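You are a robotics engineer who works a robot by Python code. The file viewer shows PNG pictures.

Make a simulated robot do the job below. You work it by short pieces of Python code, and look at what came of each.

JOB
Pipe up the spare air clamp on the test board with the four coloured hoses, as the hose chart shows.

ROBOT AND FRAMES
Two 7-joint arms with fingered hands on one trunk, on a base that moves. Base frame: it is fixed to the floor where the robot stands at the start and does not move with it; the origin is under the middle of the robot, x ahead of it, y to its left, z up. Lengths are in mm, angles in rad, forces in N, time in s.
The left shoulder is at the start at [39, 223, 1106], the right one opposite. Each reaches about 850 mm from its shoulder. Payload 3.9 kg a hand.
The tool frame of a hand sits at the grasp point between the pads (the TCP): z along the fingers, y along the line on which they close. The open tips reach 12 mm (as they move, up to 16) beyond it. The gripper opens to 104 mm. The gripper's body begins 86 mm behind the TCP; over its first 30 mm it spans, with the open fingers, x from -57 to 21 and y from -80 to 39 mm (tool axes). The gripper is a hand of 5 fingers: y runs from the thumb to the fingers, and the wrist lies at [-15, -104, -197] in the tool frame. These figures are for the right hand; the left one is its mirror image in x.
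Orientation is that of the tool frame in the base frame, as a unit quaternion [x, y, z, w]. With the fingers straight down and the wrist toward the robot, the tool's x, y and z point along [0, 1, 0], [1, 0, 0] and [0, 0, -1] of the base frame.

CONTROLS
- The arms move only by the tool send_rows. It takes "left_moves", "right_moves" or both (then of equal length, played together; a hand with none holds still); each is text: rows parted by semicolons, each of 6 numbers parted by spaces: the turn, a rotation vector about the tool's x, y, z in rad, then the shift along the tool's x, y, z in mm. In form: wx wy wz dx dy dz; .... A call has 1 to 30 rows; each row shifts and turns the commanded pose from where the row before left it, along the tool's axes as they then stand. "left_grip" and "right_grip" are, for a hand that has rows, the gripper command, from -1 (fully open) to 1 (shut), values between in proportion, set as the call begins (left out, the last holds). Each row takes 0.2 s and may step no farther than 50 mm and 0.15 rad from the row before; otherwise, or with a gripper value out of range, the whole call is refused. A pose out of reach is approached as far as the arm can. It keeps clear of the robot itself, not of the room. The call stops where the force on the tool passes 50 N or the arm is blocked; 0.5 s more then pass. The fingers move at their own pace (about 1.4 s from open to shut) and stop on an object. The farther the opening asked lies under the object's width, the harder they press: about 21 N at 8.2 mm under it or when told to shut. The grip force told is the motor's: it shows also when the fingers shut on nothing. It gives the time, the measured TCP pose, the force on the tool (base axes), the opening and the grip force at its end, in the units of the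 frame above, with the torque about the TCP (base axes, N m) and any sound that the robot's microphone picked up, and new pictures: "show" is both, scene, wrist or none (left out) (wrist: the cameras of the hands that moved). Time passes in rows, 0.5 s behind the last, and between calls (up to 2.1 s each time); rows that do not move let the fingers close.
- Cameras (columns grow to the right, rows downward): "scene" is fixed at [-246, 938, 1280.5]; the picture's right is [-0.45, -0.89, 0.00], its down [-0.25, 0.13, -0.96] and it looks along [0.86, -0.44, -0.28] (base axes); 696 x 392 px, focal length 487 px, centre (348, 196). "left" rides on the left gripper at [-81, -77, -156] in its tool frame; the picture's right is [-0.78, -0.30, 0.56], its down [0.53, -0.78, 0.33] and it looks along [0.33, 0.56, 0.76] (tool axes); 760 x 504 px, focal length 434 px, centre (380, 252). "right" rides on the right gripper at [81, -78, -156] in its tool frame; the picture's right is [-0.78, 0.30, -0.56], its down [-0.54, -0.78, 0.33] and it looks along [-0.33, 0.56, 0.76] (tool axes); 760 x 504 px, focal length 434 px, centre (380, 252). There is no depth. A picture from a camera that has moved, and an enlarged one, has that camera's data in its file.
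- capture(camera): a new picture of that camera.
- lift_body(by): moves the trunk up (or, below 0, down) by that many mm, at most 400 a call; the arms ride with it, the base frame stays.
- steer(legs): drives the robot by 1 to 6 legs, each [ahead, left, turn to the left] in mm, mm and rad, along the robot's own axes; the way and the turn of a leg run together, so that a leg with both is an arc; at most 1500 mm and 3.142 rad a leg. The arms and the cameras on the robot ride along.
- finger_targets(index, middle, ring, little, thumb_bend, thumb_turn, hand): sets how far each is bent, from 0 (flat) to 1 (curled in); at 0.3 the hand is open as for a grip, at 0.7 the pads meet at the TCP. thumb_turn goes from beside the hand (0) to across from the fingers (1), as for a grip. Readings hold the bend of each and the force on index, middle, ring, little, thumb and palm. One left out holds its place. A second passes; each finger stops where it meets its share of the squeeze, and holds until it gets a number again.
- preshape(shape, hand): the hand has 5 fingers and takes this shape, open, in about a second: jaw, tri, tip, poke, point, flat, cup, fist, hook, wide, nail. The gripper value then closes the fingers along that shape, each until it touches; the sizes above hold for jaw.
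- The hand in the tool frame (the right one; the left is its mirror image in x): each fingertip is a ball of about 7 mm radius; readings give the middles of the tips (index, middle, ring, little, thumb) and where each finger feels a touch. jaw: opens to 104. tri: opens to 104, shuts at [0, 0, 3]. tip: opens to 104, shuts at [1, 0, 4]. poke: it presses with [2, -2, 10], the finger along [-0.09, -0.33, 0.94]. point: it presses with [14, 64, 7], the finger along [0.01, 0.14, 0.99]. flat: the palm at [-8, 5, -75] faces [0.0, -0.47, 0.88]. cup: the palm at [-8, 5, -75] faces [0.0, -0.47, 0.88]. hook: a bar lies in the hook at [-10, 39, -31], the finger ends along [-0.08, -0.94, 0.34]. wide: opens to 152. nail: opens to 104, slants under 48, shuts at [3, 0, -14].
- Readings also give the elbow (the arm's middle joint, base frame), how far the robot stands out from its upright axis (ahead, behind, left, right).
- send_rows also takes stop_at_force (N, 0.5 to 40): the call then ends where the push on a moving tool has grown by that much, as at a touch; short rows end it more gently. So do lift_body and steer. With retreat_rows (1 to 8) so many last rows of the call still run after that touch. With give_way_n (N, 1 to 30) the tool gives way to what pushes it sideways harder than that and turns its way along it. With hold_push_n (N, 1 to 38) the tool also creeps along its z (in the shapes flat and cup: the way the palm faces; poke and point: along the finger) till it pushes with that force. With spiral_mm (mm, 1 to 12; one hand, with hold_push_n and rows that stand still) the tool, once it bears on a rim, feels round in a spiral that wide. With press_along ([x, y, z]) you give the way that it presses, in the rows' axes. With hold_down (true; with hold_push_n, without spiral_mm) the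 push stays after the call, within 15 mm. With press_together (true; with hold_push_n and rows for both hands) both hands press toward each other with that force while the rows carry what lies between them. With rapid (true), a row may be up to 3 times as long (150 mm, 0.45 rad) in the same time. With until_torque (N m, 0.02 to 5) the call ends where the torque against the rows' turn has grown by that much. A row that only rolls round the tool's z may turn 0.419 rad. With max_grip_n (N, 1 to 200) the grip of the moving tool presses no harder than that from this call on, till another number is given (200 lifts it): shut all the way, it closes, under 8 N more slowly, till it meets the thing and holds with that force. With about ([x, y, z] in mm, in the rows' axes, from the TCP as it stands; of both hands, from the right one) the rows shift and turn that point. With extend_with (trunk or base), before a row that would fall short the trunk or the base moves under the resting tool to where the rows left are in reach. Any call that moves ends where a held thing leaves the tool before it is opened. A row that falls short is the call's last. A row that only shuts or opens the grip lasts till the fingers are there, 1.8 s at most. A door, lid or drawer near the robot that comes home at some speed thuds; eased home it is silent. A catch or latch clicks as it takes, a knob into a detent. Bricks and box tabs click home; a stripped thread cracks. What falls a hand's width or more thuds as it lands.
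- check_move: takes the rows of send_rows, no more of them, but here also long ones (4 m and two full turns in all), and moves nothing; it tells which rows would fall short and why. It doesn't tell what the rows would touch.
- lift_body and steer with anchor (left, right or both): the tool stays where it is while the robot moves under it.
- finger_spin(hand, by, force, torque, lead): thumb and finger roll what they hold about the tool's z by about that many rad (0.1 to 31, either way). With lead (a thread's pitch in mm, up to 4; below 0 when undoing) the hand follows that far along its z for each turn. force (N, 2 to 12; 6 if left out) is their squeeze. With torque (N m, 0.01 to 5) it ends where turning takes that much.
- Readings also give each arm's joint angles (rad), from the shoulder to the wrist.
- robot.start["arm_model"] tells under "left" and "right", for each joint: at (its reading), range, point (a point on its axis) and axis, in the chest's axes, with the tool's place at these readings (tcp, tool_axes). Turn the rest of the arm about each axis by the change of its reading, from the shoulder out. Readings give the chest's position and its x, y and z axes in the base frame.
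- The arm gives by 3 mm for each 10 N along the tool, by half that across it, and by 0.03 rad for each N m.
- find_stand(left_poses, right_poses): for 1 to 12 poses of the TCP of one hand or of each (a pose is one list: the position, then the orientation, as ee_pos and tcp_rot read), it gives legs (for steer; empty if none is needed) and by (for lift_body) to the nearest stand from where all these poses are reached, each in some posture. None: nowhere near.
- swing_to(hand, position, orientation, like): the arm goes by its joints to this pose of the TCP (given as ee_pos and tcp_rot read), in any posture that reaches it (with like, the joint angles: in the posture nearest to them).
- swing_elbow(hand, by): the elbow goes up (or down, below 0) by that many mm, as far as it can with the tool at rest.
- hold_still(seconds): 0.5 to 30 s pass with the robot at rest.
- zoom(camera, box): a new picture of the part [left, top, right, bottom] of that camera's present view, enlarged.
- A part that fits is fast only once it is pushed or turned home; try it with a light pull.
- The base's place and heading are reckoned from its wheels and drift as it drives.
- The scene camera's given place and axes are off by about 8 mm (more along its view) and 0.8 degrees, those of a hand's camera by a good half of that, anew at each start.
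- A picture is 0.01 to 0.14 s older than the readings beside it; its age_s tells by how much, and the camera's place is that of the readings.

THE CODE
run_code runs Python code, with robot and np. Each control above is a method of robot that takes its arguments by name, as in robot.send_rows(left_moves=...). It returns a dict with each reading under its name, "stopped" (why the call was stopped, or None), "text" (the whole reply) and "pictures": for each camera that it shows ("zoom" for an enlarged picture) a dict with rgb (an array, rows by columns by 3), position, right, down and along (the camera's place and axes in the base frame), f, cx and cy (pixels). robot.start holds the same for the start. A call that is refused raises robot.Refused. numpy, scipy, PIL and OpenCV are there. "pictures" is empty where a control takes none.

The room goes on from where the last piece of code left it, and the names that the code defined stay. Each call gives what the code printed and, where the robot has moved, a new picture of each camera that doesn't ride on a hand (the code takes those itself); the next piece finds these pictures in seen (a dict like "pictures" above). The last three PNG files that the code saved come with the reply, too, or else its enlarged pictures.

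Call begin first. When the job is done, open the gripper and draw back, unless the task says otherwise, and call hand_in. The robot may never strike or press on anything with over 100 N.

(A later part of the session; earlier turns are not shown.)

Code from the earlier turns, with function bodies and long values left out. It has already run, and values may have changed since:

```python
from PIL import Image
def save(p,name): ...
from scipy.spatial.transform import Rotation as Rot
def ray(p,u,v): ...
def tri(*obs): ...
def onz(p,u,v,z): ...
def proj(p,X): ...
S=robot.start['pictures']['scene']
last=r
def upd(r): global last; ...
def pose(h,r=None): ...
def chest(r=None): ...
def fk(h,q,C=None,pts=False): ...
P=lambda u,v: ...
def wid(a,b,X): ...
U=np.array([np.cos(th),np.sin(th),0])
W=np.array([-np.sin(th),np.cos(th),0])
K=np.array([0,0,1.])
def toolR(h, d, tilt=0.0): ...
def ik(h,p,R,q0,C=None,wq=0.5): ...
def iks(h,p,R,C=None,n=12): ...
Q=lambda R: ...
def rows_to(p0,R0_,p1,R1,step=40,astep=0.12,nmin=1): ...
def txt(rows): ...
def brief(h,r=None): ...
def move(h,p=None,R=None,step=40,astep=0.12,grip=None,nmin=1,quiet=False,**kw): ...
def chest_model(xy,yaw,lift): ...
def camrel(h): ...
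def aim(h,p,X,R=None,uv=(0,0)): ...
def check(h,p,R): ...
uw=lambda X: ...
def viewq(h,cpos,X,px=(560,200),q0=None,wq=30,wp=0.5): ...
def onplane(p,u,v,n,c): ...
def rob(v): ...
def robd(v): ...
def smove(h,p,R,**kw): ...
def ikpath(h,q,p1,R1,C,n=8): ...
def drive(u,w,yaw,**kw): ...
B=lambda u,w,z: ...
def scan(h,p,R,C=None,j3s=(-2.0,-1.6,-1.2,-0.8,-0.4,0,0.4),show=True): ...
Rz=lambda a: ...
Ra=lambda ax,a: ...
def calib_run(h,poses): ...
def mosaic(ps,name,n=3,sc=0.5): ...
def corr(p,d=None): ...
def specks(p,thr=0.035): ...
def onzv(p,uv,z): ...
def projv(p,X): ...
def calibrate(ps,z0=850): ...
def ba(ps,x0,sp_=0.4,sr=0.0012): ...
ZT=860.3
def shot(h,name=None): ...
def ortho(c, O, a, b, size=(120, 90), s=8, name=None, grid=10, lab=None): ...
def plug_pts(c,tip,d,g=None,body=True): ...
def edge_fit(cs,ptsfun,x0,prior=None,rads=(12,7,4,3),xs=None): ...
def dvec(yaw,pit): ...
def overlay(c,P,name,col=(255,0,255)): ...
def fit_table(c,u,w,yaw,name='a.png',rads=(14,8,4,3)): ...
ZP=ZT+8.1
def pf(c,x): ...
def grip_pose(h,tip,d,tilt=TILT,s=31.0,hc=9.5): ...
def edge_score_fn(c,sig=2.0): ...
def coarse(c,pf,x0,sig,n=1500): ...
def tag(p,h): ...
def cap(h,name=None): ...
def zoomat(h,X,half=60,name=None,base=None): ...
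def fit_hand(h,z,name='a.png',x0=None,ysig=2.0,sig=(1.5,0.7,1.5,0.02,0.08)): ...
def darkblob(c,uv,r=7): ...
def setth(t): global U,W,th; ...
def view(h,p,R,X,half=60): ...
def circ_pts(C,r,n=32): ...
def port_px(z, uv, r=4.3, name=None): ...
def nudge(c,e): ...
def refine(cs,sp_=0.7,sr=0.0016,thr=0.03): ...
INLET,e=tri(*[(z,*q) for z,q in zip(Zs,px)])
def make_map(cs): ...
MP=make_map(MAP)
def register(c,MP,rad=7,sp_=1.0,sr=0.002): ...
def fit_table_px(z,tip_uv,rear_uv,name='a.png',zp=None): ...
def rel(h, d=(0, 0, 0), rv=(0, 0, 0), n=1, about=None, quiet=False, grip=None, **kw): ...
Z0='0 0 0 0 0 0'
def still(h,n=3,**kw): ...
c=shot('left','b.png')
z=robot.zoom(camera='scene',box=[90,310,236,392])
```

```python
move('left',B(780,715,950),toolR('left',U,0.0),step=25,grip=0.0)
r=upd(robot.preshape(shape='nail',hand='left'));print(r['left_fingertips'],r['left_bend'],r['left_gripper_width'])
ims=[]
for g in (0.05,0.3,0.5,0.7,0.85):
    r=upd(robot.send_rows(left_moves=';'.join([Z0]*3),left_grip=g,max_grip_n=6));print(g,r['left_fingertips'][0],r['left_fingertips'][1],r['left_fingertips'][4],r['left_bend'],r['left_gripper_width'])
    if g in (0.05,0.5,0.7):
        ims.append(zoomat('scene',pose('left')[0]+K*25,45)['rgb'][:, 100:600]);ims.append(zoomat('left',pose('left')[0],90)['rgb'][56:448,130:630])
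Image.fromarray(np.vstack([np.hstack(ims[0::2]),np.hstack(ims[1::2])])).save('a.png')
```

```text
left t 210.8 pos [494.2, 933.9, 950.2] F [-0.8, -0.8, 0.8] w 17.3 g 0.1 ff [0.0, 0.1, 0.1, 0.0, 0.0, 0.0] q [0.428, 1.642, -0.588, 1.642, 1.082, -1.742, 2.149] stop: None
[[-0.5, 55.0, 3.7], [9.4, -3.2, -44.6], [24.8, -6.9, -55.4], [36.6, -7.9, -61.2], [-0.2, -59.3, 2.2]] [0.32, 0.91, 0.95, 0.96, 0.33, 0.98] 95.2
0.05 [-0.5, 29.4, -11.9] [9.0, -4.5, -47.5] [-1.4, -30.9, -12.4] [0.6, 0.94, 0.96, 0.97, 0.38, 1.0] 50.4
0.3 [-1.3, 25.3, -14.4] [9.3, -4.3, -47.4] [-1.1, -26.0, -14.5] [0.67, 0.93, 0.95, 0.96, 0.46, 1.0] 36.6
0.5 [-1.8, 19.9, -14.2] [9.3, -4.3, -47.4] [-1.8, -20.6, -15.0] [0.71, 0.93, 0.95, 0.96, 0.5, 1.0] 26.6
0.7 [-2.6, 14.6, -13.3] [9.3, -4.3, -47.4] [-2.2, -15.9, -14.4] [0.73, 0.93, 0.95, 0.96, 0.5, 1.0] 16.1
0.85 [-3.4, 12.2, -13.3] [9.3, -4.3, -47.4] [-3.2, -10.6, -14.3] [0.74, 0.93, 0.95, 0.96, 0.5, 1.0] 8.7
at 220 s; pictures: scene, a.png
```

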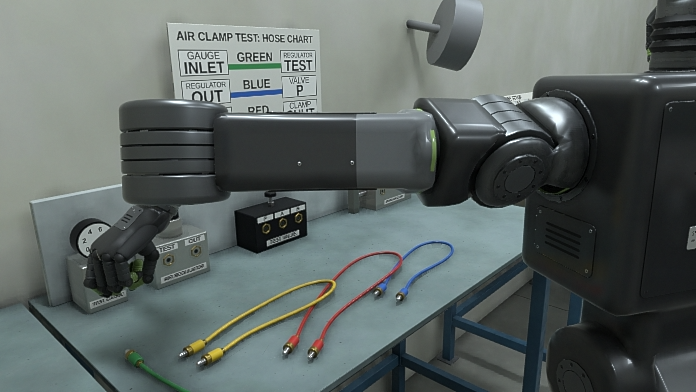

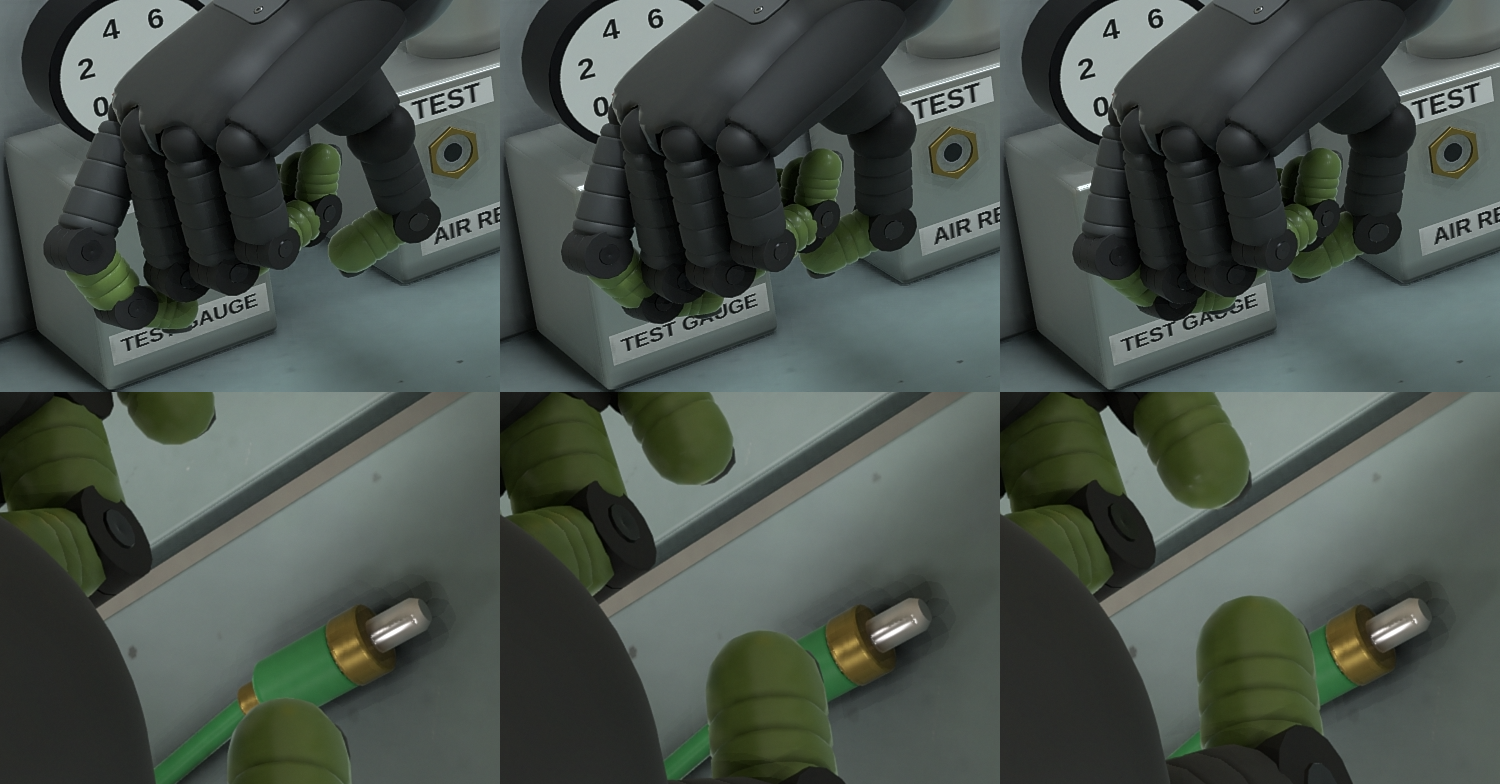

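```python
still('left',2,grip=-0.2)
r=upd(robot.preshape(shape='tri',hand='left'))
still('left',4,grip=0.5,max_grip_n=200);print(last['left_fingertips'])
smove('left',B(725,765,915),toolR('left',U,0.08),step=20);upd(robot.hold_still(seconds=0.7))
c=shot('left','a.png');e=register(c,MP);z=nudge(zoomat('left',B(715,735,ZP),70,'b.png',c),e)
```

```text
left t 221.5 pos [780.6 714.3 951.1] Fm [-0.1 -0.2 -0.1] w 61.7 ff [0.1, 0.1, 0.0, 0.0, 0.1] None 
left t 224.6 pos [780.6 714.3 951.1] Fm [-0.  -0.1  0.1] w 24.7 ff [0.0, 0.1, 0.0, 0.1, 0.0] None 
[[-7.7, 19.4, 3.9], [9.2, 19.7, 4.2], [24.7, -7.2, -54.7], [35.9, -7.9, -62.0], [0.0, -21.2, 2.5]]
left t 226.1 pos [423.9, 963.6, 915.3] F [0.4, -0.7, 0.5] w 24.7 g 0.0 ff [0.0, 0.0, 0.0, 0.1, 0.0, 0.0] q [0.401, 1.932, -0.979, 1.829, 1.178, -1.279, 2.377] stop: None
reg 46 [ 0.2 -1.   0.8 -0.2  1.9  0.7] med 0.1
at 227 s; pictures: scene, a.png, b.png
```

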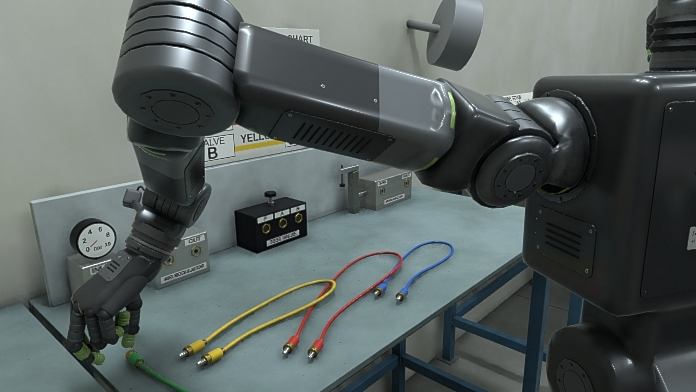

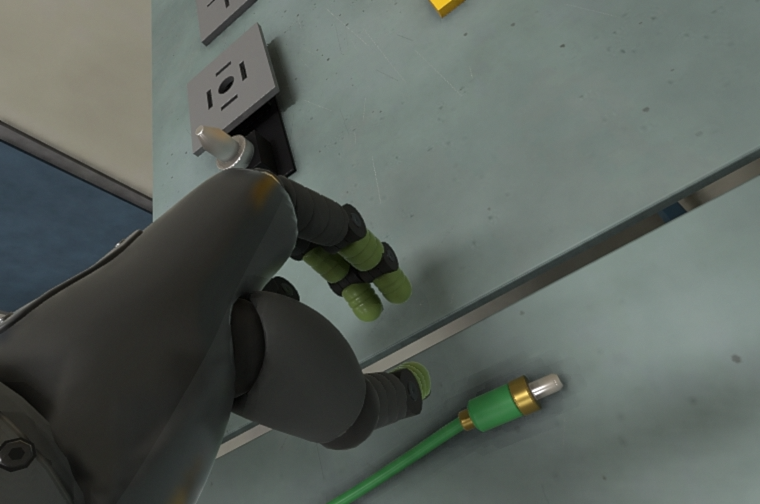

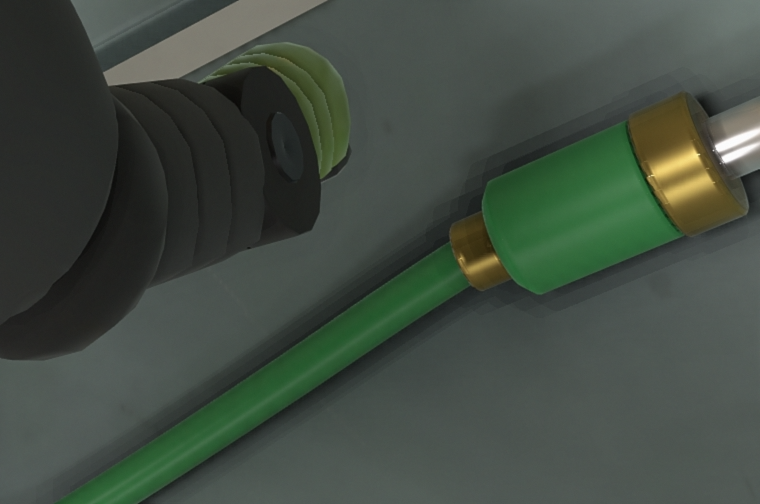

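```python
def locate(h,c,tip_uv,rear_uv,name='a.png',e=None):
    t=onz(c,*tip_uv,ZP);b=onz(c,*rear_uv,ZP)
    z=zoomat(h,(t+b)/2,55,None,c)
    t,d=fit_table_px(z,proj(z,t),proj(z,b),name)
    return t,d
def relocate(h,t,d,name='a.png'):
    c=shot(h);z=zoomat(h,t-d*22,65,None,c)
    return fit_table_px(z,proj(z,t),proj(z,t-d*42),name)+(z,)
SG=29.6
def gpose(h,t,d,tilt,roll,hc):
    R=toolR(h,d,tilt);R=R@Rot.from_rotvec([roll,0,0]).as_matrix()   # roll<0 lowers the thumb
    c=t-d*SG;c[2]=ZT+hc
    return c-R@np.array([0.3 if h=='left' else -0.3,-0.5,3.5]),R
def descend(h,t,d,tilt=0.05,roll=-0.04,press=5,name='a.png'):
    pg,Rg=gpose(h,t,d,tilt,roll,8.5)
    if smove(h,pg+K*20,Rg,step=15,astep=0.08,quiet=True) is None: return
    move(h,pg+K*6.5,Rg,step=4,quiet=True);upd(robot.hold_still(seconds=0.8))
    t,d,z=relocate(h,t,d,name);pg,Rg=gpose(h,t,d,tilt,roll,8.5)
    dl=pg-z['tp'];rv=Rot.from_matrix(Rg@z['tR'].T).as_rotvec();print('correct',uw(dl),rv)
    rel(h,[dl[0],dl[1],dl[2]+2.5],rv,n=3)
    rel(h,-K*7,n=12,stop_at_force=press);print(last.get(h+'_touch'),last[h+'_fingertips'])
    return t,d
t,d=locate('left',c,(560,380),(470,416))
t,d=descend('left',t,d)
```

```text
plug [774.152 729.748  -0.018  -0.082   0.014] score 0.79 med 0.37
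plug [773.5   730.194  -0.02   -0.1     0.028] score 0.86 med 0.26
correct [-0.404  0.117 -6.954] [ 0.001  0.    -0.003]
left t 231.0 pos [744.4 729.9 875. ] F [ 0.2 -0.5  0.1] w 24.7 ff [0.0, 0.0, 0.1, 0.0, 0.0] 
left t 233.8 pos [745.  729.7 872.7] F [-0.7 -0.8  4.2] w 24.6 ff [0.1, 0.1, 0.0, 0.1, 3.3] stopped in row 11 (left hand): the force on the tool changed by as much as was asked; the commanded pose now lies on the row's line, as far along as the tool got
[None, None, None, None, [-2.9, -24.3, 11.8]] [[-7.7, 19.4, 3.9], [9.2, 19.7, 4.2], [24.7, -7.2, -54.7], [35.9, -7.9, -62.0], [-0.3, -19.7, 3.7]]
at 234 s; pictures: scene, a.png
```

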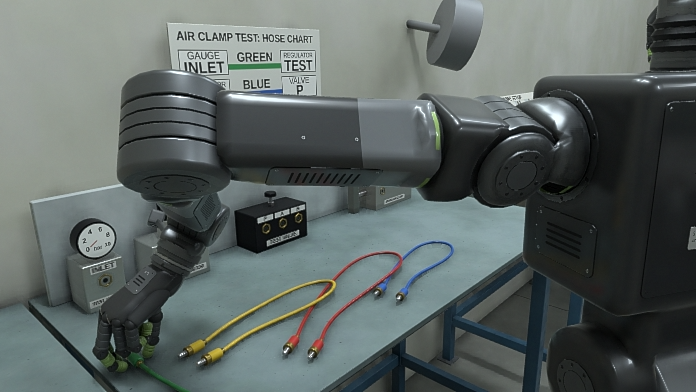

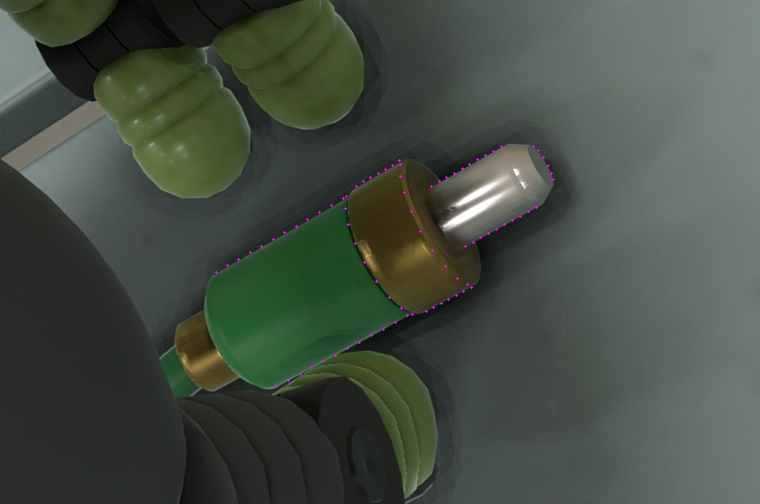

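```python
R=pose('left')[1]
rel('left',-K*0.6,R[:,0]*0.04,n=3,about=np.array([0,-24,12.]));print(last.get('left_touch'))
rel('left',-K*1.2,n=3);print(last.get('left_touch'))
still('left',6,grip=1,max_grip_n=7)
still('left',4,grip=1,max_grip_n=13);print(last['left_fingertips'])
c=shot('left');z=zoomat('left',pose('left')[0]+U*10,65,'a.png',c)
```

```text
left t 234.9 pos [745.3 731.4 872.2] F [-1.4  0.3  3.9] w 26.2 ff [0.0, 1.1, 0.0, 0.0, 2.9] 
[None, [12.8, 18.6, 11.6], None, None, [-3.2, -23.7, 12.2]]
left t 235.8 pos [744.6 731.2 872.4] F [-0.3  0.2  6.2] w 25.8 ff [0.0, 4.0, 0.0, 0.1, 1.9] 
[None, [12.8, 17.7, 12.4], None, None, [-3.7, -25.5, 11.6]]
left t 237.6 pos [744.6 732.9 871.9] Fm [ 0.1 -0.5  6.3] w 8.3 ff [3.9, 6.1, 0.0, 0.1, 12.6] [[-7.2, 6.1, 3.7], [9.7, 7.0, 5.7], None, None, [-2.4, -13.1, 6.4]] 
left t 238.5 pos [744.8 732.7 871.9] Fm [ 0.2 -0.6  6.4] w 8.0 ff [6.9, 8.1, 0.1, 0.1, 17.3] [[-8.8, 4.3, 4.3], [9.9, 6.7, 6.2], None, None, [-1.2, -12.3, 5.5]] 
[[-8.9, 10.0, 4.0], [9.1, 10.1, 4.0], [25.4, -5.4, -65.0], [37.5, -5.1, -71.0], [0.1, -15.0, 3.1]]
at 239 s; pictures: scene, a.png
```

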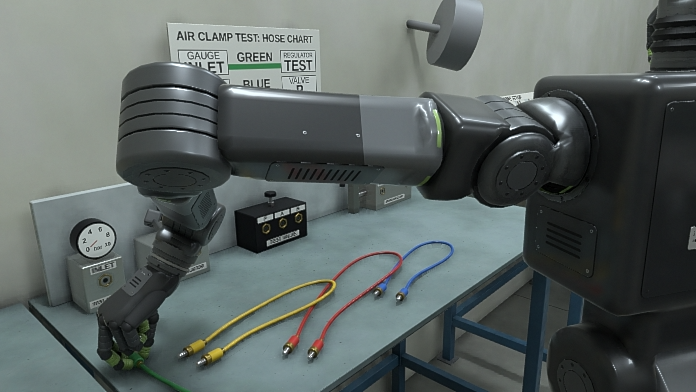

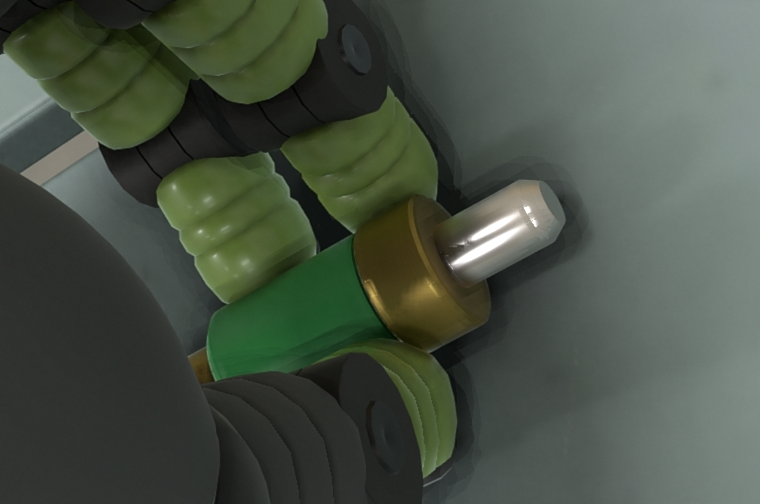

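```python
rel('left',K*7,n=6);still('left',3);print(last['left_fingertips'])
c=shot('left');z=zoomat('left',pose('left')[0]+U*10,65,None,c)
tH,dH,xH=fit_hand('left',z,x0=np.array([1,-2,4,0,0.03]))
```

```text
left t 240.2 pos [745.6 729.5 876.3] F [ 0.6 -1.  -0.1] w 7.8 ff [6.7, 6.4, 0.0, 0.0, 13.3] 
left t 241.0 pos [745.7 729.6 876.4] Fm [-0.2  0.2 -0.2] w 7.2 ff [6.9, 5.8, 0.0, 0.1, 12.8] [[-7.9, 6.3, 3.9], [10.0, 4.9, 4.4], None, None, [0.1, -9.5, 2.5]] 
[[-8.3, 9.5, 4.0], [9.1, 10.1, 4.0], [24.2, -3.9, -65.0], [37.5, -5.1, -71.0], [-0.1, -14.1, 3.4]]
in hand [ 3.561 -0.285  6.526 -0.003  0.019] scores [np.float64(0.64), np.float64(0.52), np.float64(0.64)] med 0.01 tip [-27.433  -0.383   7.123]
at 241 s; pictures: scene, a.png
```

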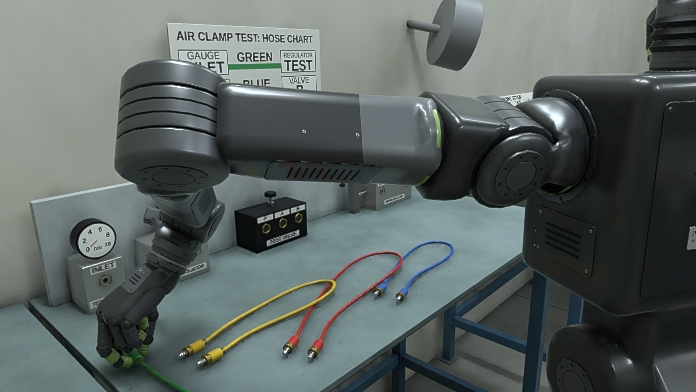

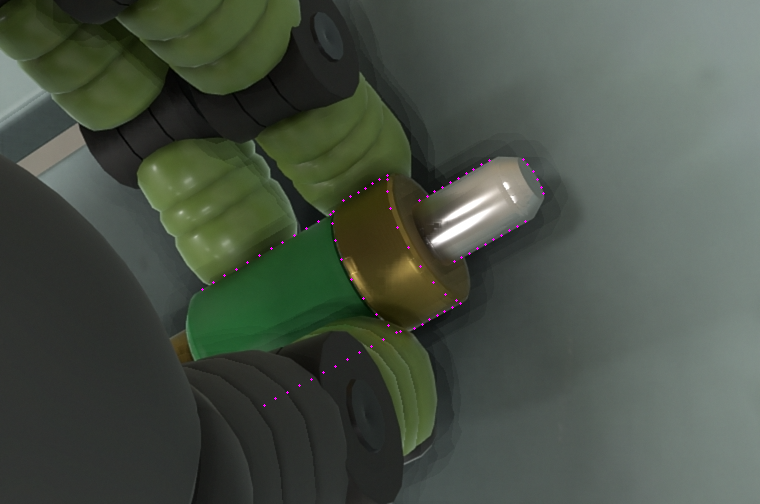

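```python
GEO=dict(rn=3.75,ln=13.05,rc=7.89,lc=20.45,rb=7.37,lb=41.0,rt=2.45,lt=2.2);ZP=ZT+7.8
tH,dH,xH=fit_hand('left',z,x0=np.array([2,-1.7,3.7,0,0.02]),name=None)
def plug_R(h,dH,dw,R0_):
    a=R0_@dH;ax=np.cross(a,dw);s=np.linalg.norm(ax)
    return R0_ if s<1e-9 else Rot.from_rotvec(ax/s*np.arctan2(s,a@dw)).as_matrix()@R0_
def servo(h,port,gap,MP,extra=0.03,name='a.png',do=True):
    global tH,dH,xH
    upd(robot.hold_still(seconds=0.8));c=shot(h);e=register(c,MP) if MP is not None else np.zeros(6)
    z=nudge(zoomat(h,pose(h)[0]+U*12,65,None,c),e)
    tH,dH,xH=fit_hand(h,z,x0=xH,name=name,sig=(1,.5,1,.02,.06))
    tip=z['tp']+z['tR']@tH;d=z['tR']@dH;err=port-U*gap-tip
    Rn=plug_R(h,dH,dvec(0,extra),z['tR']);rv=Rot.from_matrix(Rn@z['tR'].T).as_rotvec()
    print('tip',uw(tip),'dir',uw(d),'err',uw(err),'rv',uw(rv),last.get(h+'_touch'))
    if do: rel(h,err,rv,n=max(3,int(np.linalg.norm(err)/3)),about=tH)
    return err
R=toolR('left',U,0.05)
move('left',B(800,715,915),R,step=8,quiet=True)
smove('left',INLET-U*22-R@tH,R,step=10)
servo('left',INLET,16,MP)
servo('left',INLET,16,MP,do=False)
```

```text
in hand [ 2.65  -1.496  3.787 -0.006  0.015] scores [np.float64(0.63), np.float64(0.63), np.float64(0.63)] med 0.03 tip [-28.346  -1.681   4.244]
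left t 246.0 pos [612.6, 946.4, 917.2] F [-1.6, 0.5, -0.7] w 8.4 g 13.5 ff [7.6, 6.5, 0.0, 0.0, 13.9, 0.1] q [0.866, 1.141, -0.653, 1.098, 0.578, -1.798, 1.841] stop: None
reg 13 [-0.2 -0.6  0.9  0.5  0.8 -0.2] med 0.08
in hand [ 2.962 -0.979  4.532 -0.062 -0.048] scores [np.float64(0.6), np.float64(0.59), np.float64(0.59)] med 0.16 tip [-27.943  -2.904   3.057]
tip [922.714 682.662 916.056] dir [ 0.994 -0.061  0.095] err [ 7.098  2.383 -1.125] rv [-0.002  0.065  0.061] [[-9.4, 5.6, 4.2], [9.7, 6.1, 3.9], None, None, [0.0, -8.8, 3.3]]
left t 248.1 pos [902.6 686.5 917.5] F [-0.3 -0.5  0.1] w 8.1 ff [7.5, 6.6, 0.0, 0.1, 14.0] 
reg 9 [-0.4 -1.3 -0.  -1.1  0.8  0.6] med 0.1
in hand [ 4.043 -0.658  5.464 -0.013  0.013] scores [np.float64(0.49), np.float64(0.5), np.float64(0.49)] med 0.04 tip [-26.952  -1.061   5.858]
tip [928.92  687.802 912.255] dir [ 0.998  0.05  -0.025] err [ 0.892 -2.758  2.676] rv [ 0.002 -0.055 -0.05 ] [[-9.4, 5.8, 4.8], [8.9, 5.8, 3.6], None, None, [0.7, -10.9, 3.0]]
at 250 s; pictures: scene, a.png
```

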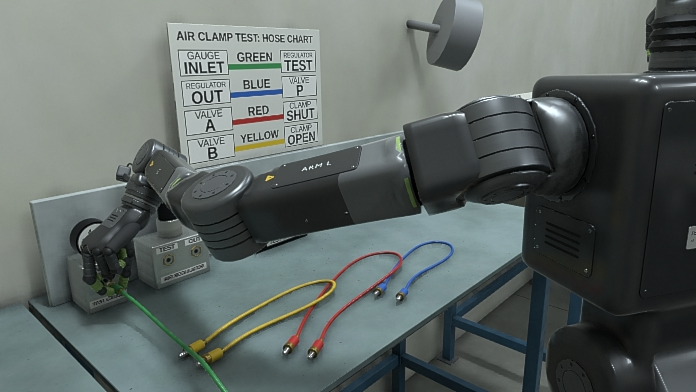

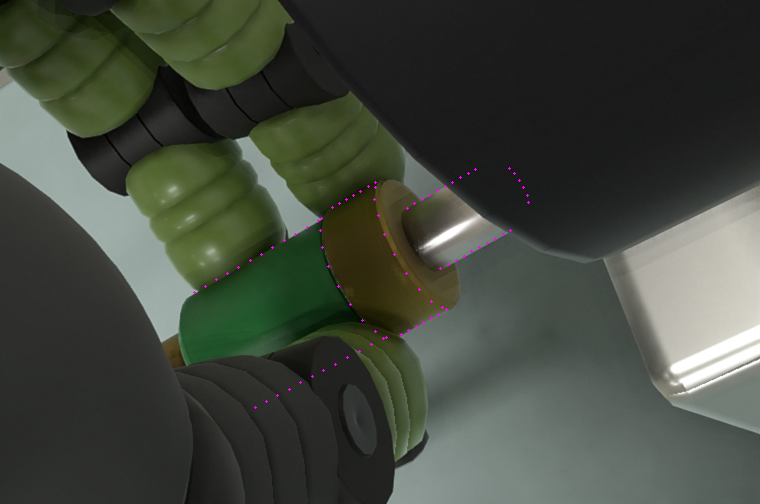

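```python
Y0={'left':-1.8,'right':-1.8}
def fit_hand(h,z,name='a.png',x0=None,sig=(1.5,0,1.5,0,0.06),yaw0=-0.005):
    tp,tR=z['tp'],z['tR'];sg=1 if h=='right' else -1
    def td(x):
        d=np.array([sg*np.cos(x[3])*np.cos(x[4]),np.sin(x[3])*np.cos(x[4]),np.sin(x[4])]);return np.array(x[:3])+31*d,d
    def pf(c,x):
        t,d=td(x);return plug_pts(c,tp+tR@t,tR@d)
    y0=Y0[h];x0=np.array([-sg*2.,y0,3.7,0,0.02]) if x0 is None else np.array(x0,float);x0[1]=y0;x0[3]=yaw0;sig=np.array(sig)*[1,0,1,0,1]
    res=[]
    for k in range(2):
        x,s=coarse(z,pf,x0,sig,n=700)
        x,m=edge_fit([z],pf,x,prior=lambda x:[(x[1]-y0)/0.08,(x[3]-yaw0)/0.004],rads=(8,5,4,3),xs=[1,1,1,.03,.03])
        res.append((edge_score_fn(z,1.5)(*pf(z,x)),x,m))
    s,x,m=max(res,key=lambda a:a[0])
    if name:overlay(z,pf(z,x)[0],name)
    t,d=td(x);print('in hand',x,'score',round(float(s),2),'med',round(m,2),'tip',t);return t,d,x
R=toolR('left',U,0.05)
smove('left',INLET-U*24-R@np.array([-28.3,-1.8,4.2]),R,step=4,astep=0.03)
servo('left',INLET,22,MP)
servo('left',INLET,22,MP,do=False)
```

```text
left t 250.8 pos [610.6, 947.6, 918.6] F [-1.1, -0.3, -0.9] w 8.4 g 13.2 ff [7.5, 6.2, 0.0, 0.0, 13.7, 0.1] q [0.859, 1.147, -0.644, 1.105, 0.578, -1.803, 1.84] stop: None
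reg 13 [-0.7 -0.7  0.5 -0.3  2.1  0.7] med 0.08
in hand [ 2.628 -1.803  3.24  -0.007 -0.001] score 0.58 med 0.15 tip [-28.371  -2.031   3.202]
tip [921.767 684.644 916.547] dir [ 0.999 -0.004  0.044] err [ 2.045  0.4   -1.616] rv [-0.     0.014  0.004] [[-9.1, 5.7, 4.3], [8.9, 5.0, 4.0], None, None, [0.4, -9.3, 2.1]]
left t 252.7 pos [895.3 685.9 918.1] F [-0.3 -0.1  0. ] w 8.4 ff [7.3, 6.4, 0.0, 0.1, 13.9] 
reg 13 [ 0.3 -0.4  0.9 -0.2  2.   1.3] med 0.09
in hand [ 2.945 -1.812  3.098 -0.009  0.017] score 0.59 med 0.25 tip [-28.049  -2.083   3.61 ]
tip [923.702 685.052 915.169] dir [ 1.    -0.005  0.013] err [ 0.11  -0.008 -0.238] rv [-0.    -0.017  0.005] [[-9.8, 5.9, 4.6], [8.8, 4.5, 4.0], None, None, [0.7, -9.7, 3.4]]
at 254 s; pictures: scene, a.png
```

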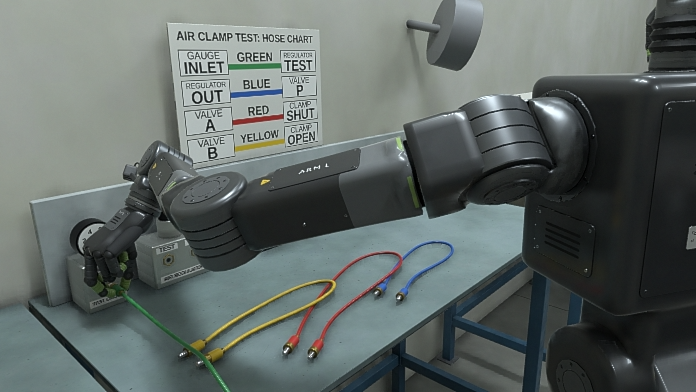

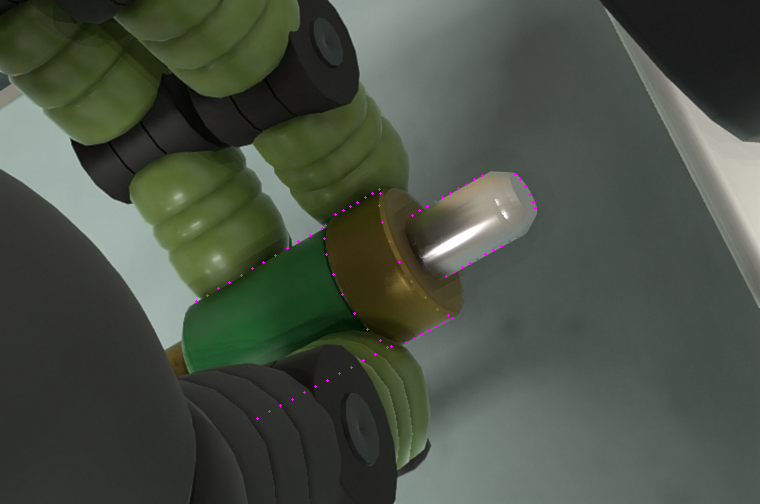

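```python
rel('left',U*18,-W*0.02,n=6,about=tH)
for i in range(7):
    r=rel('left',U*2,n=3,quiet=True);r2=still('left',2)
    snd=[l for l in (r['text']+'\n'+r2['text']).split('\n') if 'sound' in l or 'click' in l or 'heard' in l]
    print('   tip u',round((pose('left')[0]+pose('left')[1]@tH)@U-INLET@U,1),snd,last['left_finger forces'][5])
    if -np.array(last['left_mean force'])@U>6:break
```

```text
left t 255.0 pos [915.4 686.7 916.6] F [-0.6 -0.6 -0.8] w 8.4 ff [7.3, 6.8, 0.0, 0.0, 14.0] 
left t 256.8 pos [916.1 686.  917.6] Fm [-1.   0.3 -0. ] w 8.4 ff [7.3, 6.8, 0.0, 0.0, 14.0] [[-9.7, 5.3, 3.5], [9.1, 5.0, 4.0], None, None, [0.3, -9.4, 2.9]] 
   tip u -1.5 [] 0.0
left t 258.4 pos [917.4 686.8 918.3] Fm [-0.9 -0.3 -0.3] w 8.4 ff [7.3, 6.8, 0.0, 0.0, 14.0] [[-9.4, 5.3, 4.1], [9.0, 4.9, 4.0], None, None, [-0.3, -9.7, 2.7]] 
   tip u -0.2 [] 0.0
left t 260.1 pos [920.1 686.6 917.7] Fm [-1.1  0.   0.1] w 8.5 ff [7.0, 6.5, 0.0, 0.0, 13.7] [[-9.2, 5.2, 4.0], [8.8, 7.1, 4.8], None, None, [-0.4, -9.7, 3.0]] 
   tip u 2.5 [] 0.1
left t 261.6 pos [921.2 685.8 916.9] Fm [-3.  -0.  -0.3] w 8.5 ff [7.2, 6.5, 0.0, 0.0, 13.8] [[-9.6, 4.8, 4.3], [8.8, 5.0, 4.2], None, None, [-0.1, -9.9, 2.2]] 
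   tip u 3.6 [] 0.0
left t 263.3 pos [923.1 687.4 918.7] Fm [-4.6 -0.7 -0.4] w 8.4 ff [6.5, 7.1, 0.1, 0.1, 14.2] [[-8.1, 5.9, 3.7], [8.8, 5.9, 3.5], None, None, [-0.1, -10.3, 2.5]] 
   tip u 5.4 [] 0.1
left t 264.8 pos [923.6 687.5 918.9] Fm [-6.5 -0.3 -0.3] w 8.4 ff [6.2, 7.1, 0.1, 0.0, 14.2] [[-8.1, 4.4, 3.2], [9.3, 6.4, 3.5], None, None, [0.1, -10.4, 3.0]] 
   tip u 6.0 [] 0.1
at 265 s; pictures: scene
```

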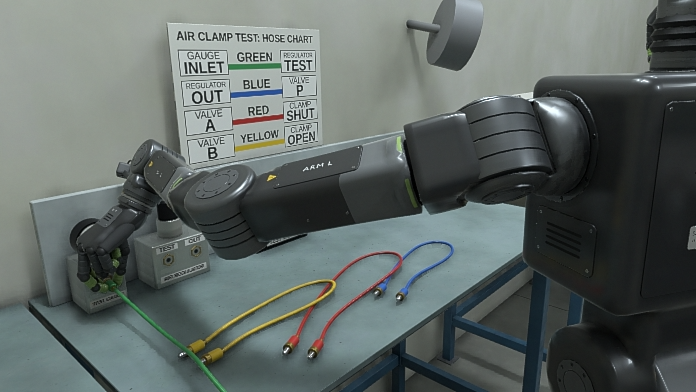

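```python
c=shot('left','a.png');sz=robot.zoom(camera='scene',box=[60,250,176,316]);save(sz['pictures']['zoom'],'b.png')
print(last['left_fingertips'],last['left_wrist_torque'])
```

```text
[[-9.2, 8.8, 3.1], [7.7, 10.4, 4.9], [24.2, -3.9, -65.0], [37.5, -5.1, -71.0], [-0.6, -14.3, 3.7]] [0.03, 0.01, -0.03]
at 265 s; pictures: a.png, b.png
```

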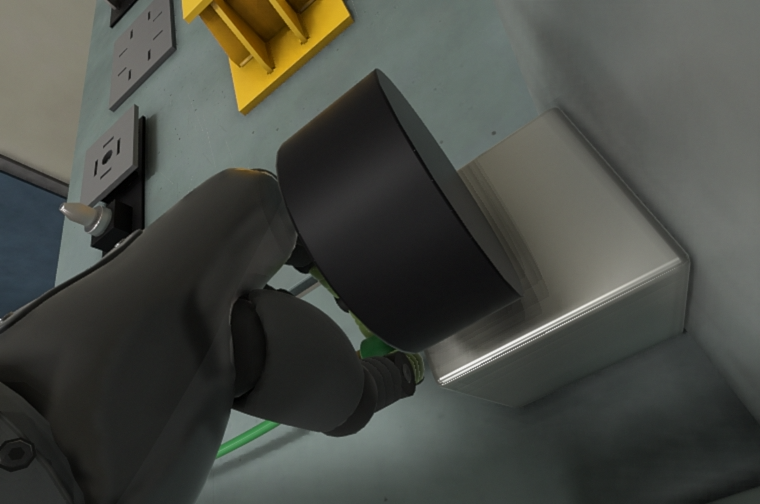

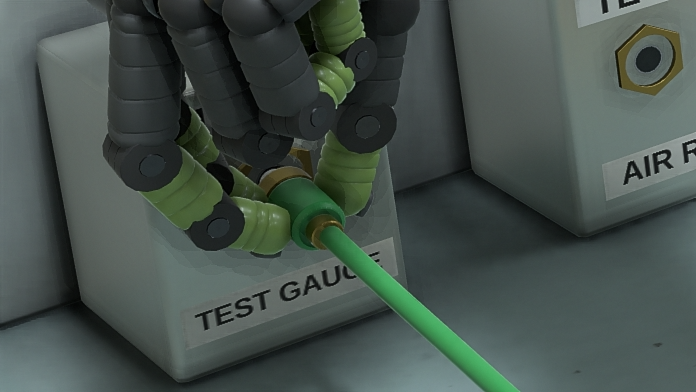

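```python
def snds(*rs): return [l for r in rs for l in r['text'].split('\n') if any(k in l for k in ('sound','click','heard','thud','microphone'))]
rel('left',W*1.5,n=2,quiet=True);still('left',3);rel('left',-W*1.5,n=2,quiet=True)
still('left',3,grip=1,max_grip_n=18)
for i in range(5):
    r=rel('left',U*2,-W*0.008,n=3,quiet=True,about=tH);r2=still('left',2)
    print('   tip u',round((pose('left')[0]+pose('left')[1]@tH)@U-INLET@U,1),snds(r,r2),last['left_finger forces'][5],last['left_wrist_torque'])
    if -np.array(last['left_mean force'])@U>14 or snds(r,r2):break
c=shot('left','a.png');sz=robot.zoom(camera='scene',box=[60,250,176,316]);save(sz['pictures']['zoom'],'b.png')
```

```text
left t 266.2 pos [925.4 688.7 917.8] Fm [-6.7 -1.  -0.3] w 8.5 ff [6.3, 6.6, 0.0, 0.0, 14.6] [[-8.3, 5.4, 4.2], [9.3, 5.3, 3.6], None, None, [-0.6, -10.0, 4.1]] 
left t 267.5 pos [925.4 688.1 918. ] Fm [-4.8 -0.5  0. ] w 7.5 ff [8.7, 7.9, 0.0, 0.0, 17.7] [[-8.3, 5.4, 4.1], [7.8, 4.9, 2.8], None, None, [0.7, -9.9, 3.0]] 
left t 269.0 pos [926.1 686.1 917.5] Fm [-7.3 -0.3  0.6] w 7.0 ff [9.1, 7.9, 0.0, 0.0, 17.6] [[-7.6, 5.2, 4.9], [8.0, 5.4, 2.7], None, None, [0.0, -10.2, 3.2]] 
   tip u 8.5 [] 0.0 [-0.01, 0.03, -0.03]
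left t 270.5 pos [926.4 687.6 918.8] Fm [-9.4 -0.8  0.7] w 6.9 ff [8.9, 8.1, 0.0, 0.0, 18.6] [[-7.1, 4.7, 3.8], [8.2, 5.2, 3.0], None, None, [1.5, -10.2, 3.5]] 
   tip u 8.8 [] 0.0 [-0.01, -0.02, -0.06]
left t 271.7 pos [929.2 687.2 918.3] Fm [-11.9  -0.9   0.4] w 7.0 ff [9.1, 8.1, 0.1, 0.0, 18.8] [[-7.1, 5.2, 4.2], [7.4, 5.0, 2.9], None, None, [1.0, -10.4, 3.0]] 
   tip u 11.6 [] 0.1 [-0.02, 0.04, -0.07]
left t 273.3 pos [928.9 686.9 918.5] Fm [-14.2  -1.4   0.3] w 7.1 ff [9.0, 8.5, 0.0, 0.0, 19.8] [[-8.6, 4.6, 4.8], [8.3, 4.1, 2.7], None, None, [0.7, -9.8, 2.4]] 
   tip u 11.4 [] 0.0 [-0.01, 0.04, -0.05]
at 273 s; pictures: scene, a.png, b.png
```

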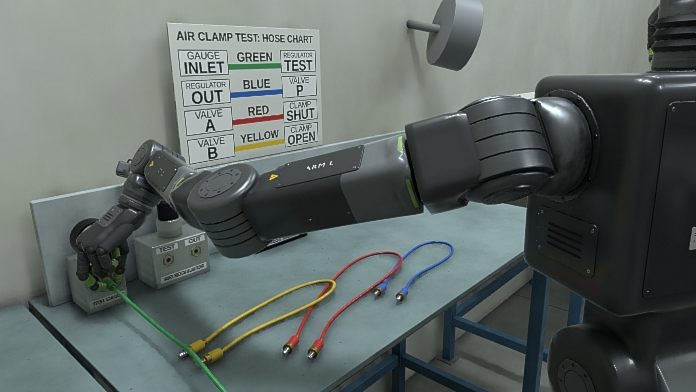

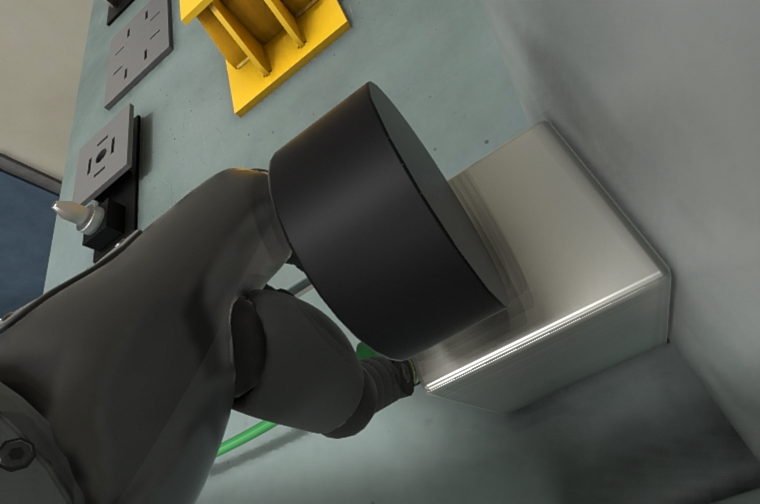

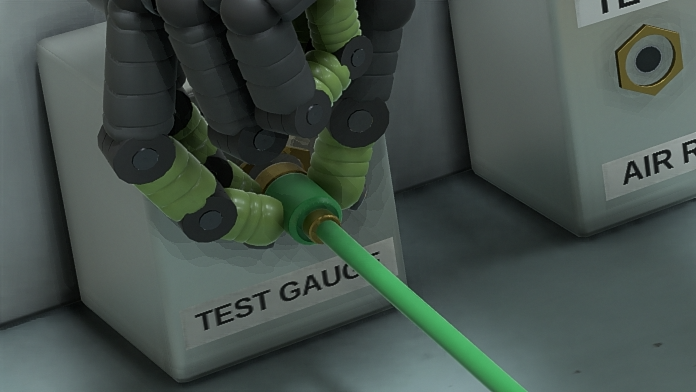

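```python
still('left',3,grip=1,max_grip_n=200)
for i in range(5):
    r=rel('left',U*1.6,n=3,quiet=True);r2=still('left',2)
    print('   tip u',round((pose('left')[0]+pose('left')[1]@tH)@U-INLET@U,1),snds(r,r2),last['left_finger forces'][5],last['left_wrist_torque'])
    if -np.array(last['left_mean force'])@U>22 or snds(r,r2):break
c=shot('left','a.png');sz=robot.zoom(camera='scene',box=[60,250,176,316]);save(sz['pictures']['zoom'],'b.png')
```

```text
left t 274.0 pos [929.  686.8 918.4] Fm [-14.   -1.5   0.3] w 6.9 ff [9.7, 9.9, 0.1, 0.0, 22.1] [[-7.8, 4.9, 3.0], [7.8, 5.6, 3.2], None, None, [-0.1, -10.1, 3.8]] 
left t 275.2 pos [930.2 687.8 918.5] Fm [-15.7  -1.6   0.4] w 6.9 ff [10.3, 9.9, 0.1, 0.0, 22.5] [[-6.9, 5.2, 2.9], [7.8, 4.6, 2.8], None, None, [-0.6, -9.9, 2.7]] 
   tip u 12.7 [] 0.0 [-0.03, 0.05, -0.03]
left t 277.0 pos [932.9 687.2 918.2] Fm [-15.7  -2.5   0.6] w 6.7 ff [17.5, 10.2, 0.0, 0.0, 22.7] [[-7.7, 5.3, 3.1], [9.3, 4.6, 4.1], None, None, [2.6, -10.4, 2.6]] 
   tip u 15.4 [] 0.0 [0.01, -0.08, 0.14]
left t 278.8 pos [933.  687.6 918.4] Fm [-20.3  -2.9   0. ] w 6.2 ff [23.6, 9.9, 0.1, 0.0, 23.8] [[-8.0, 5.1, 4.0], [9.3, 4.8, 3.4], None, None, [2.3, -9.9, 3.3]] 
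   tip u 15.5 [] 0.0 [0.0, -0.2, 0.33]
left t 280.6 pos [933.3 687.5 918.4] Fm [-23.6  -1.7  -0.6] w 6.2 ff [26.0, 10.4, 0.1, 0.0, 23.4] [[-8.5, 4.2, 4.9], [10.3, 4.8, 3.3], None, None, [3.5, -9.4, 2.9]] 
   tip u 15.7 [] 0.0 [0.0, -0.21, 0.34]
at 281 s; pictures: scene, a.png, b.png
```

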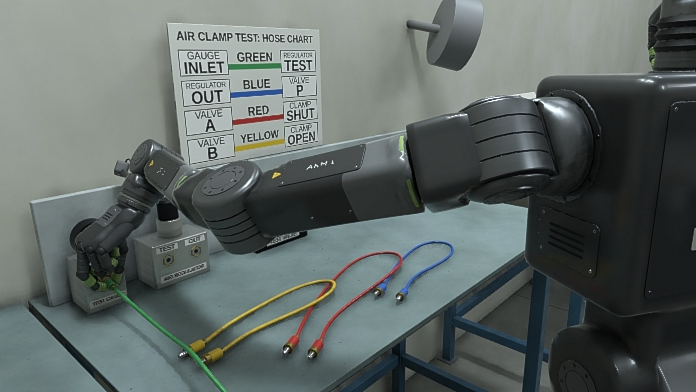

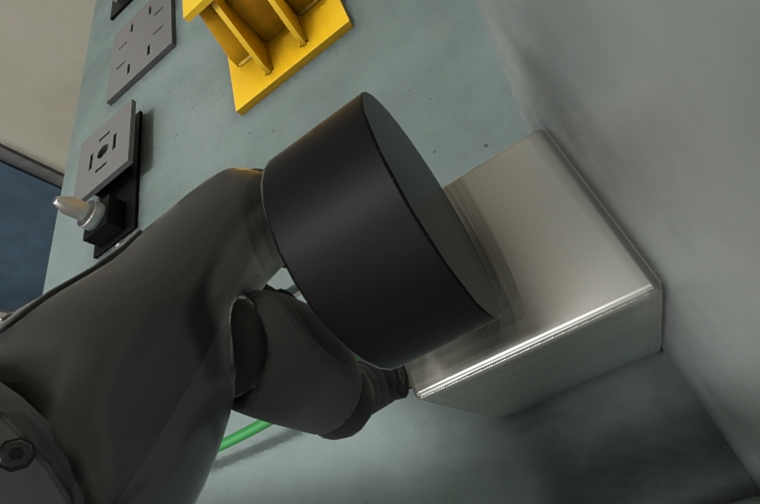

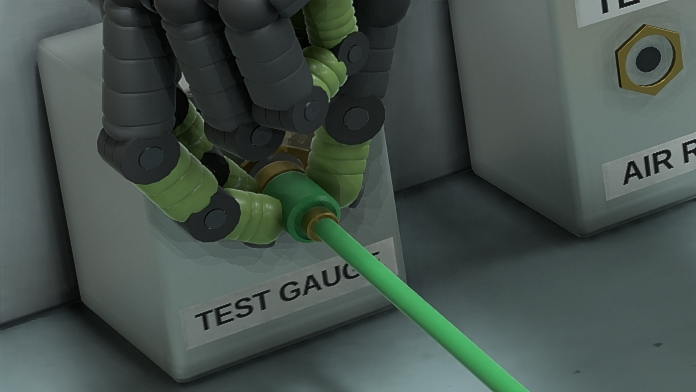

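```python
LOG=[]
def upd(r):
    global last
    if 'left_ee_pos' in r: last=r
    LOG.append(r['text'])
    extra=[k for k in r if k not in KNOWN]
    for k in extra: print('  NEW',k,r[k])
    return r
KNOWN=set(last.keys())|{'right_touch','right_mean force','right joints allow a turn about the tool\'s z of'}
print(r['text'][-400:])
for i in range(9):
    r=rel('left',-U*2.2,n=2,quiet=True);r2=still('left',2)
    print('   tip u',round((pose('left')[0]+pose('left')[1]@tH)@U-INLET@U,1),snds(r,r2))
    if np.array(last['left_mean force'])@U>4.5 or (pose('left')[0]+pose('left')[1]@tH)@U-INLET@U<7:break
sz=robot.zoom(camera='scene',box=[60,250,176,316]);save(sz['pictures']['zoom'],'b.png')
```

```text
8, -1.506, 2.054, -1.506, 2.009, -1.911]
right_elbow: [91.2, -185.7, 1301.0]
left joints allow a turn about the tool's z of: [2.443, -0.175]
trunk travel left (down, up): [-303.0, 88.0]
robot x, y, heading: [84.8, 343.1, -0.202]
stands out: [515.0, 368.0, 756.0, 588.0]
chest position: [60.7, 347.1, 1189.2]
chest axes: [[0.9801, -0.1967, -0.0268], [0.1968, 0.9804, 0.0016], [0.026, -0.0068, 0.9996]]
left t 281.7 pos [933.1 687.5 918.4] Fm [-19.1  -1.7   0.2] w 6.2 ff [23.7, 10.1, 0.0, 0.0, 23.4] [[-7.8, 4.8, 4.8], [9.5, 4.9, 3.9], None, None, [2.6, -10.3, 2.4]] 
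   tip u 15.6 []
left t 282.8 pos [932.6 687.5 918.4] Fm [-13.4  -1.5   0.6] w 6.2 ff [20.3, 10.3, 0.0, 0.0, 22.7] [[-8.1, 5.3, 4.6], [9.8, 4.9, 2.8], None, None, [3.3, -10.0, 3.5]] 
   tip u 15.1 []
left t 283.9 pos [932.3 687.4 918.4] Fm [-9.  -0.   0.8] w 6.2 ff [18.6, 10.3, 0.1, 0.0, 22.2] [[-7.8, 4.8, 4.4], [10.2, 4.7, 2.9], None, None, [1.6, -10.0, 2.8]] 
   tip u 14.8 []
left t 285.2 pos [931.3 688.4 919.2] Fm [-4.7 -0.3  1.2] w 6.2 ff [16.4, 10.0, 0.1, 0.0, 22.0] [[-7.3, 5.6, 3.6], [10.1, 4.1, 3.0], None, None, [1.5, -10.2, 3.0]] 
   tip u 13.7 []
left t 286.4 pos [930.9 688.2 919.1] Fm [-0.2  0.5  2.1] w 6.2 ff [14.8, 10.4, 0.1, 0.1, 21.2] [[-9.3, 4.9, 3.6], [9.3, 5.6, 2.3], None, None, [2.8, -10.2, 3.7]] 
   tip u 13.3 []
left t 287.7 pos [931.  688.4 917.9] Fm [4.4 1.  1.5] w 6.5 ff [11.8, 10.2, 0.1, 0.0, 20.3] [[-7.5, 5.5, 3.4], [10.3, 4.1, 2.6], None, None, [1.7, -9.7, 3.5]] 
   tip u 13.5 []
left t 289.3 pos [926.7 686.6 917.6] Fm [3.3 1.4 0.6] w 6.5 ff [10.9, 10.7, 0.0, 0.0, 20.1] [[-8.4, 5.4, 4.0], [10.1, 5.2, 4.0], None, None, [2.2, -10.2, 2.5]] 
   tip u 9.2 []
left t 290.9 pos [923.5 686.2 918. ] Fm [-0.3 -0.1 -0.4] w 6.9 ff [8.6, 11.3, 0.1, 0.0, 20.2] [[-6.9, 4.1, 3.6], [9.5, 6.6, 3.7], None, None, [4.0, -8.4, 2.9]] 
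   tip u 5.9 []
at 291 s; pictures: scene, b.png
```

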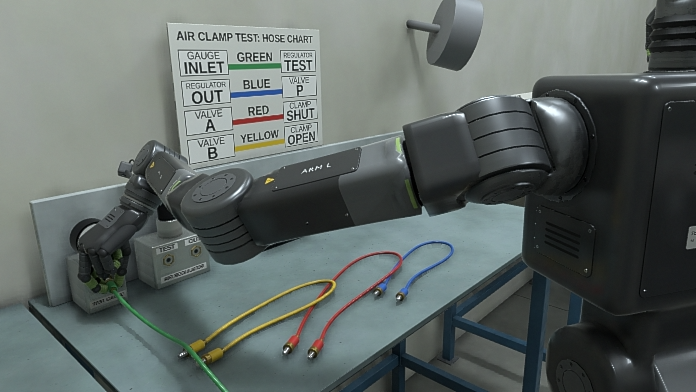

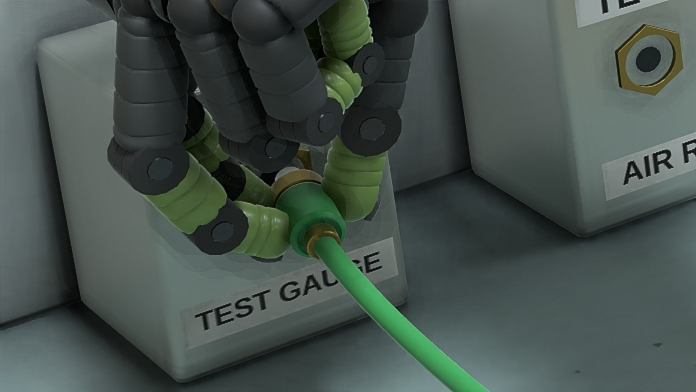

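```python
still('left',2,grip=1,max_grip_n=14)
rel('left',-U*32,n=8)
c=shot('left');z=zoomat('left',pose('left')[0]+U*12,65,None,c)
tH,dH,xH=fit_hand('left',z,x0=[4,-1.8,4,0,-0.1],sig=(2,0,2,0,.1));print(last['left_touch'],last['left_fingertips'])
SZ=sz['pictures']['zoom']
z1=robot.zoom(camera='scene',box=[60,250,176,316])['pictures']['zoom'];save(z1,'b.png')
o,dd=ray(S,105.6,280.2);Xs=o+dd*np.linalg.norm(INLET-o)
for D in (0,4,8,13): print(D,proj(SZ,Xs),proj(SZ,Xs-U*(46.6-D)),proj(SZ,Xs-U*(13-D)))
```

```text
left t 294.4 pos [923.4 686.2 917.9] Fm [-0.4 -0.1 -0.4] w 7.0 ff [7.6, 7.6, 0.1, 0.1, 15.4] [[-7.6, 4.6, 4.0], [9.2, 4.7, 2.9], None, None, [1.7, -9.8, 2.8]] 
left t 296.6 pos [890.8 687.  917.1] F [-0.3  0.4 -0.7] w 8.3 ff [6.7, 7.5, 0.0, 0.0, 14.4] 
in hand [ 7.274 -1.843  3.841 -0.01   0.061] score 0.56 med 0.25 tip [-23.666  -2.146   5.742]
[[-7.9, 4.3, 3.9], [9.5, 5.0, 2.9], None, None, [2.4, -9.6, 3.3]] [[-8.2, 9.1, 3.6], [10.1, 9.7, 2.5], [24.2, -3.9, -65.0], [37.5, -5.1, -71.0], [3.1, -15.2, 3.3]]
0 [274.196 179.485] [338.681 228.582] [291.72  192.827]
4 [274.196 179.485] [332.96  224.226] [286.291 188.694]
8 [274.196 179.485] [327.275 219.898] [280.895 184.585]
13 [274.196 179.485] [320.219 214.525] [274.196 179.485]
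at 297 s; pictures: scene, a.png, b.png
```

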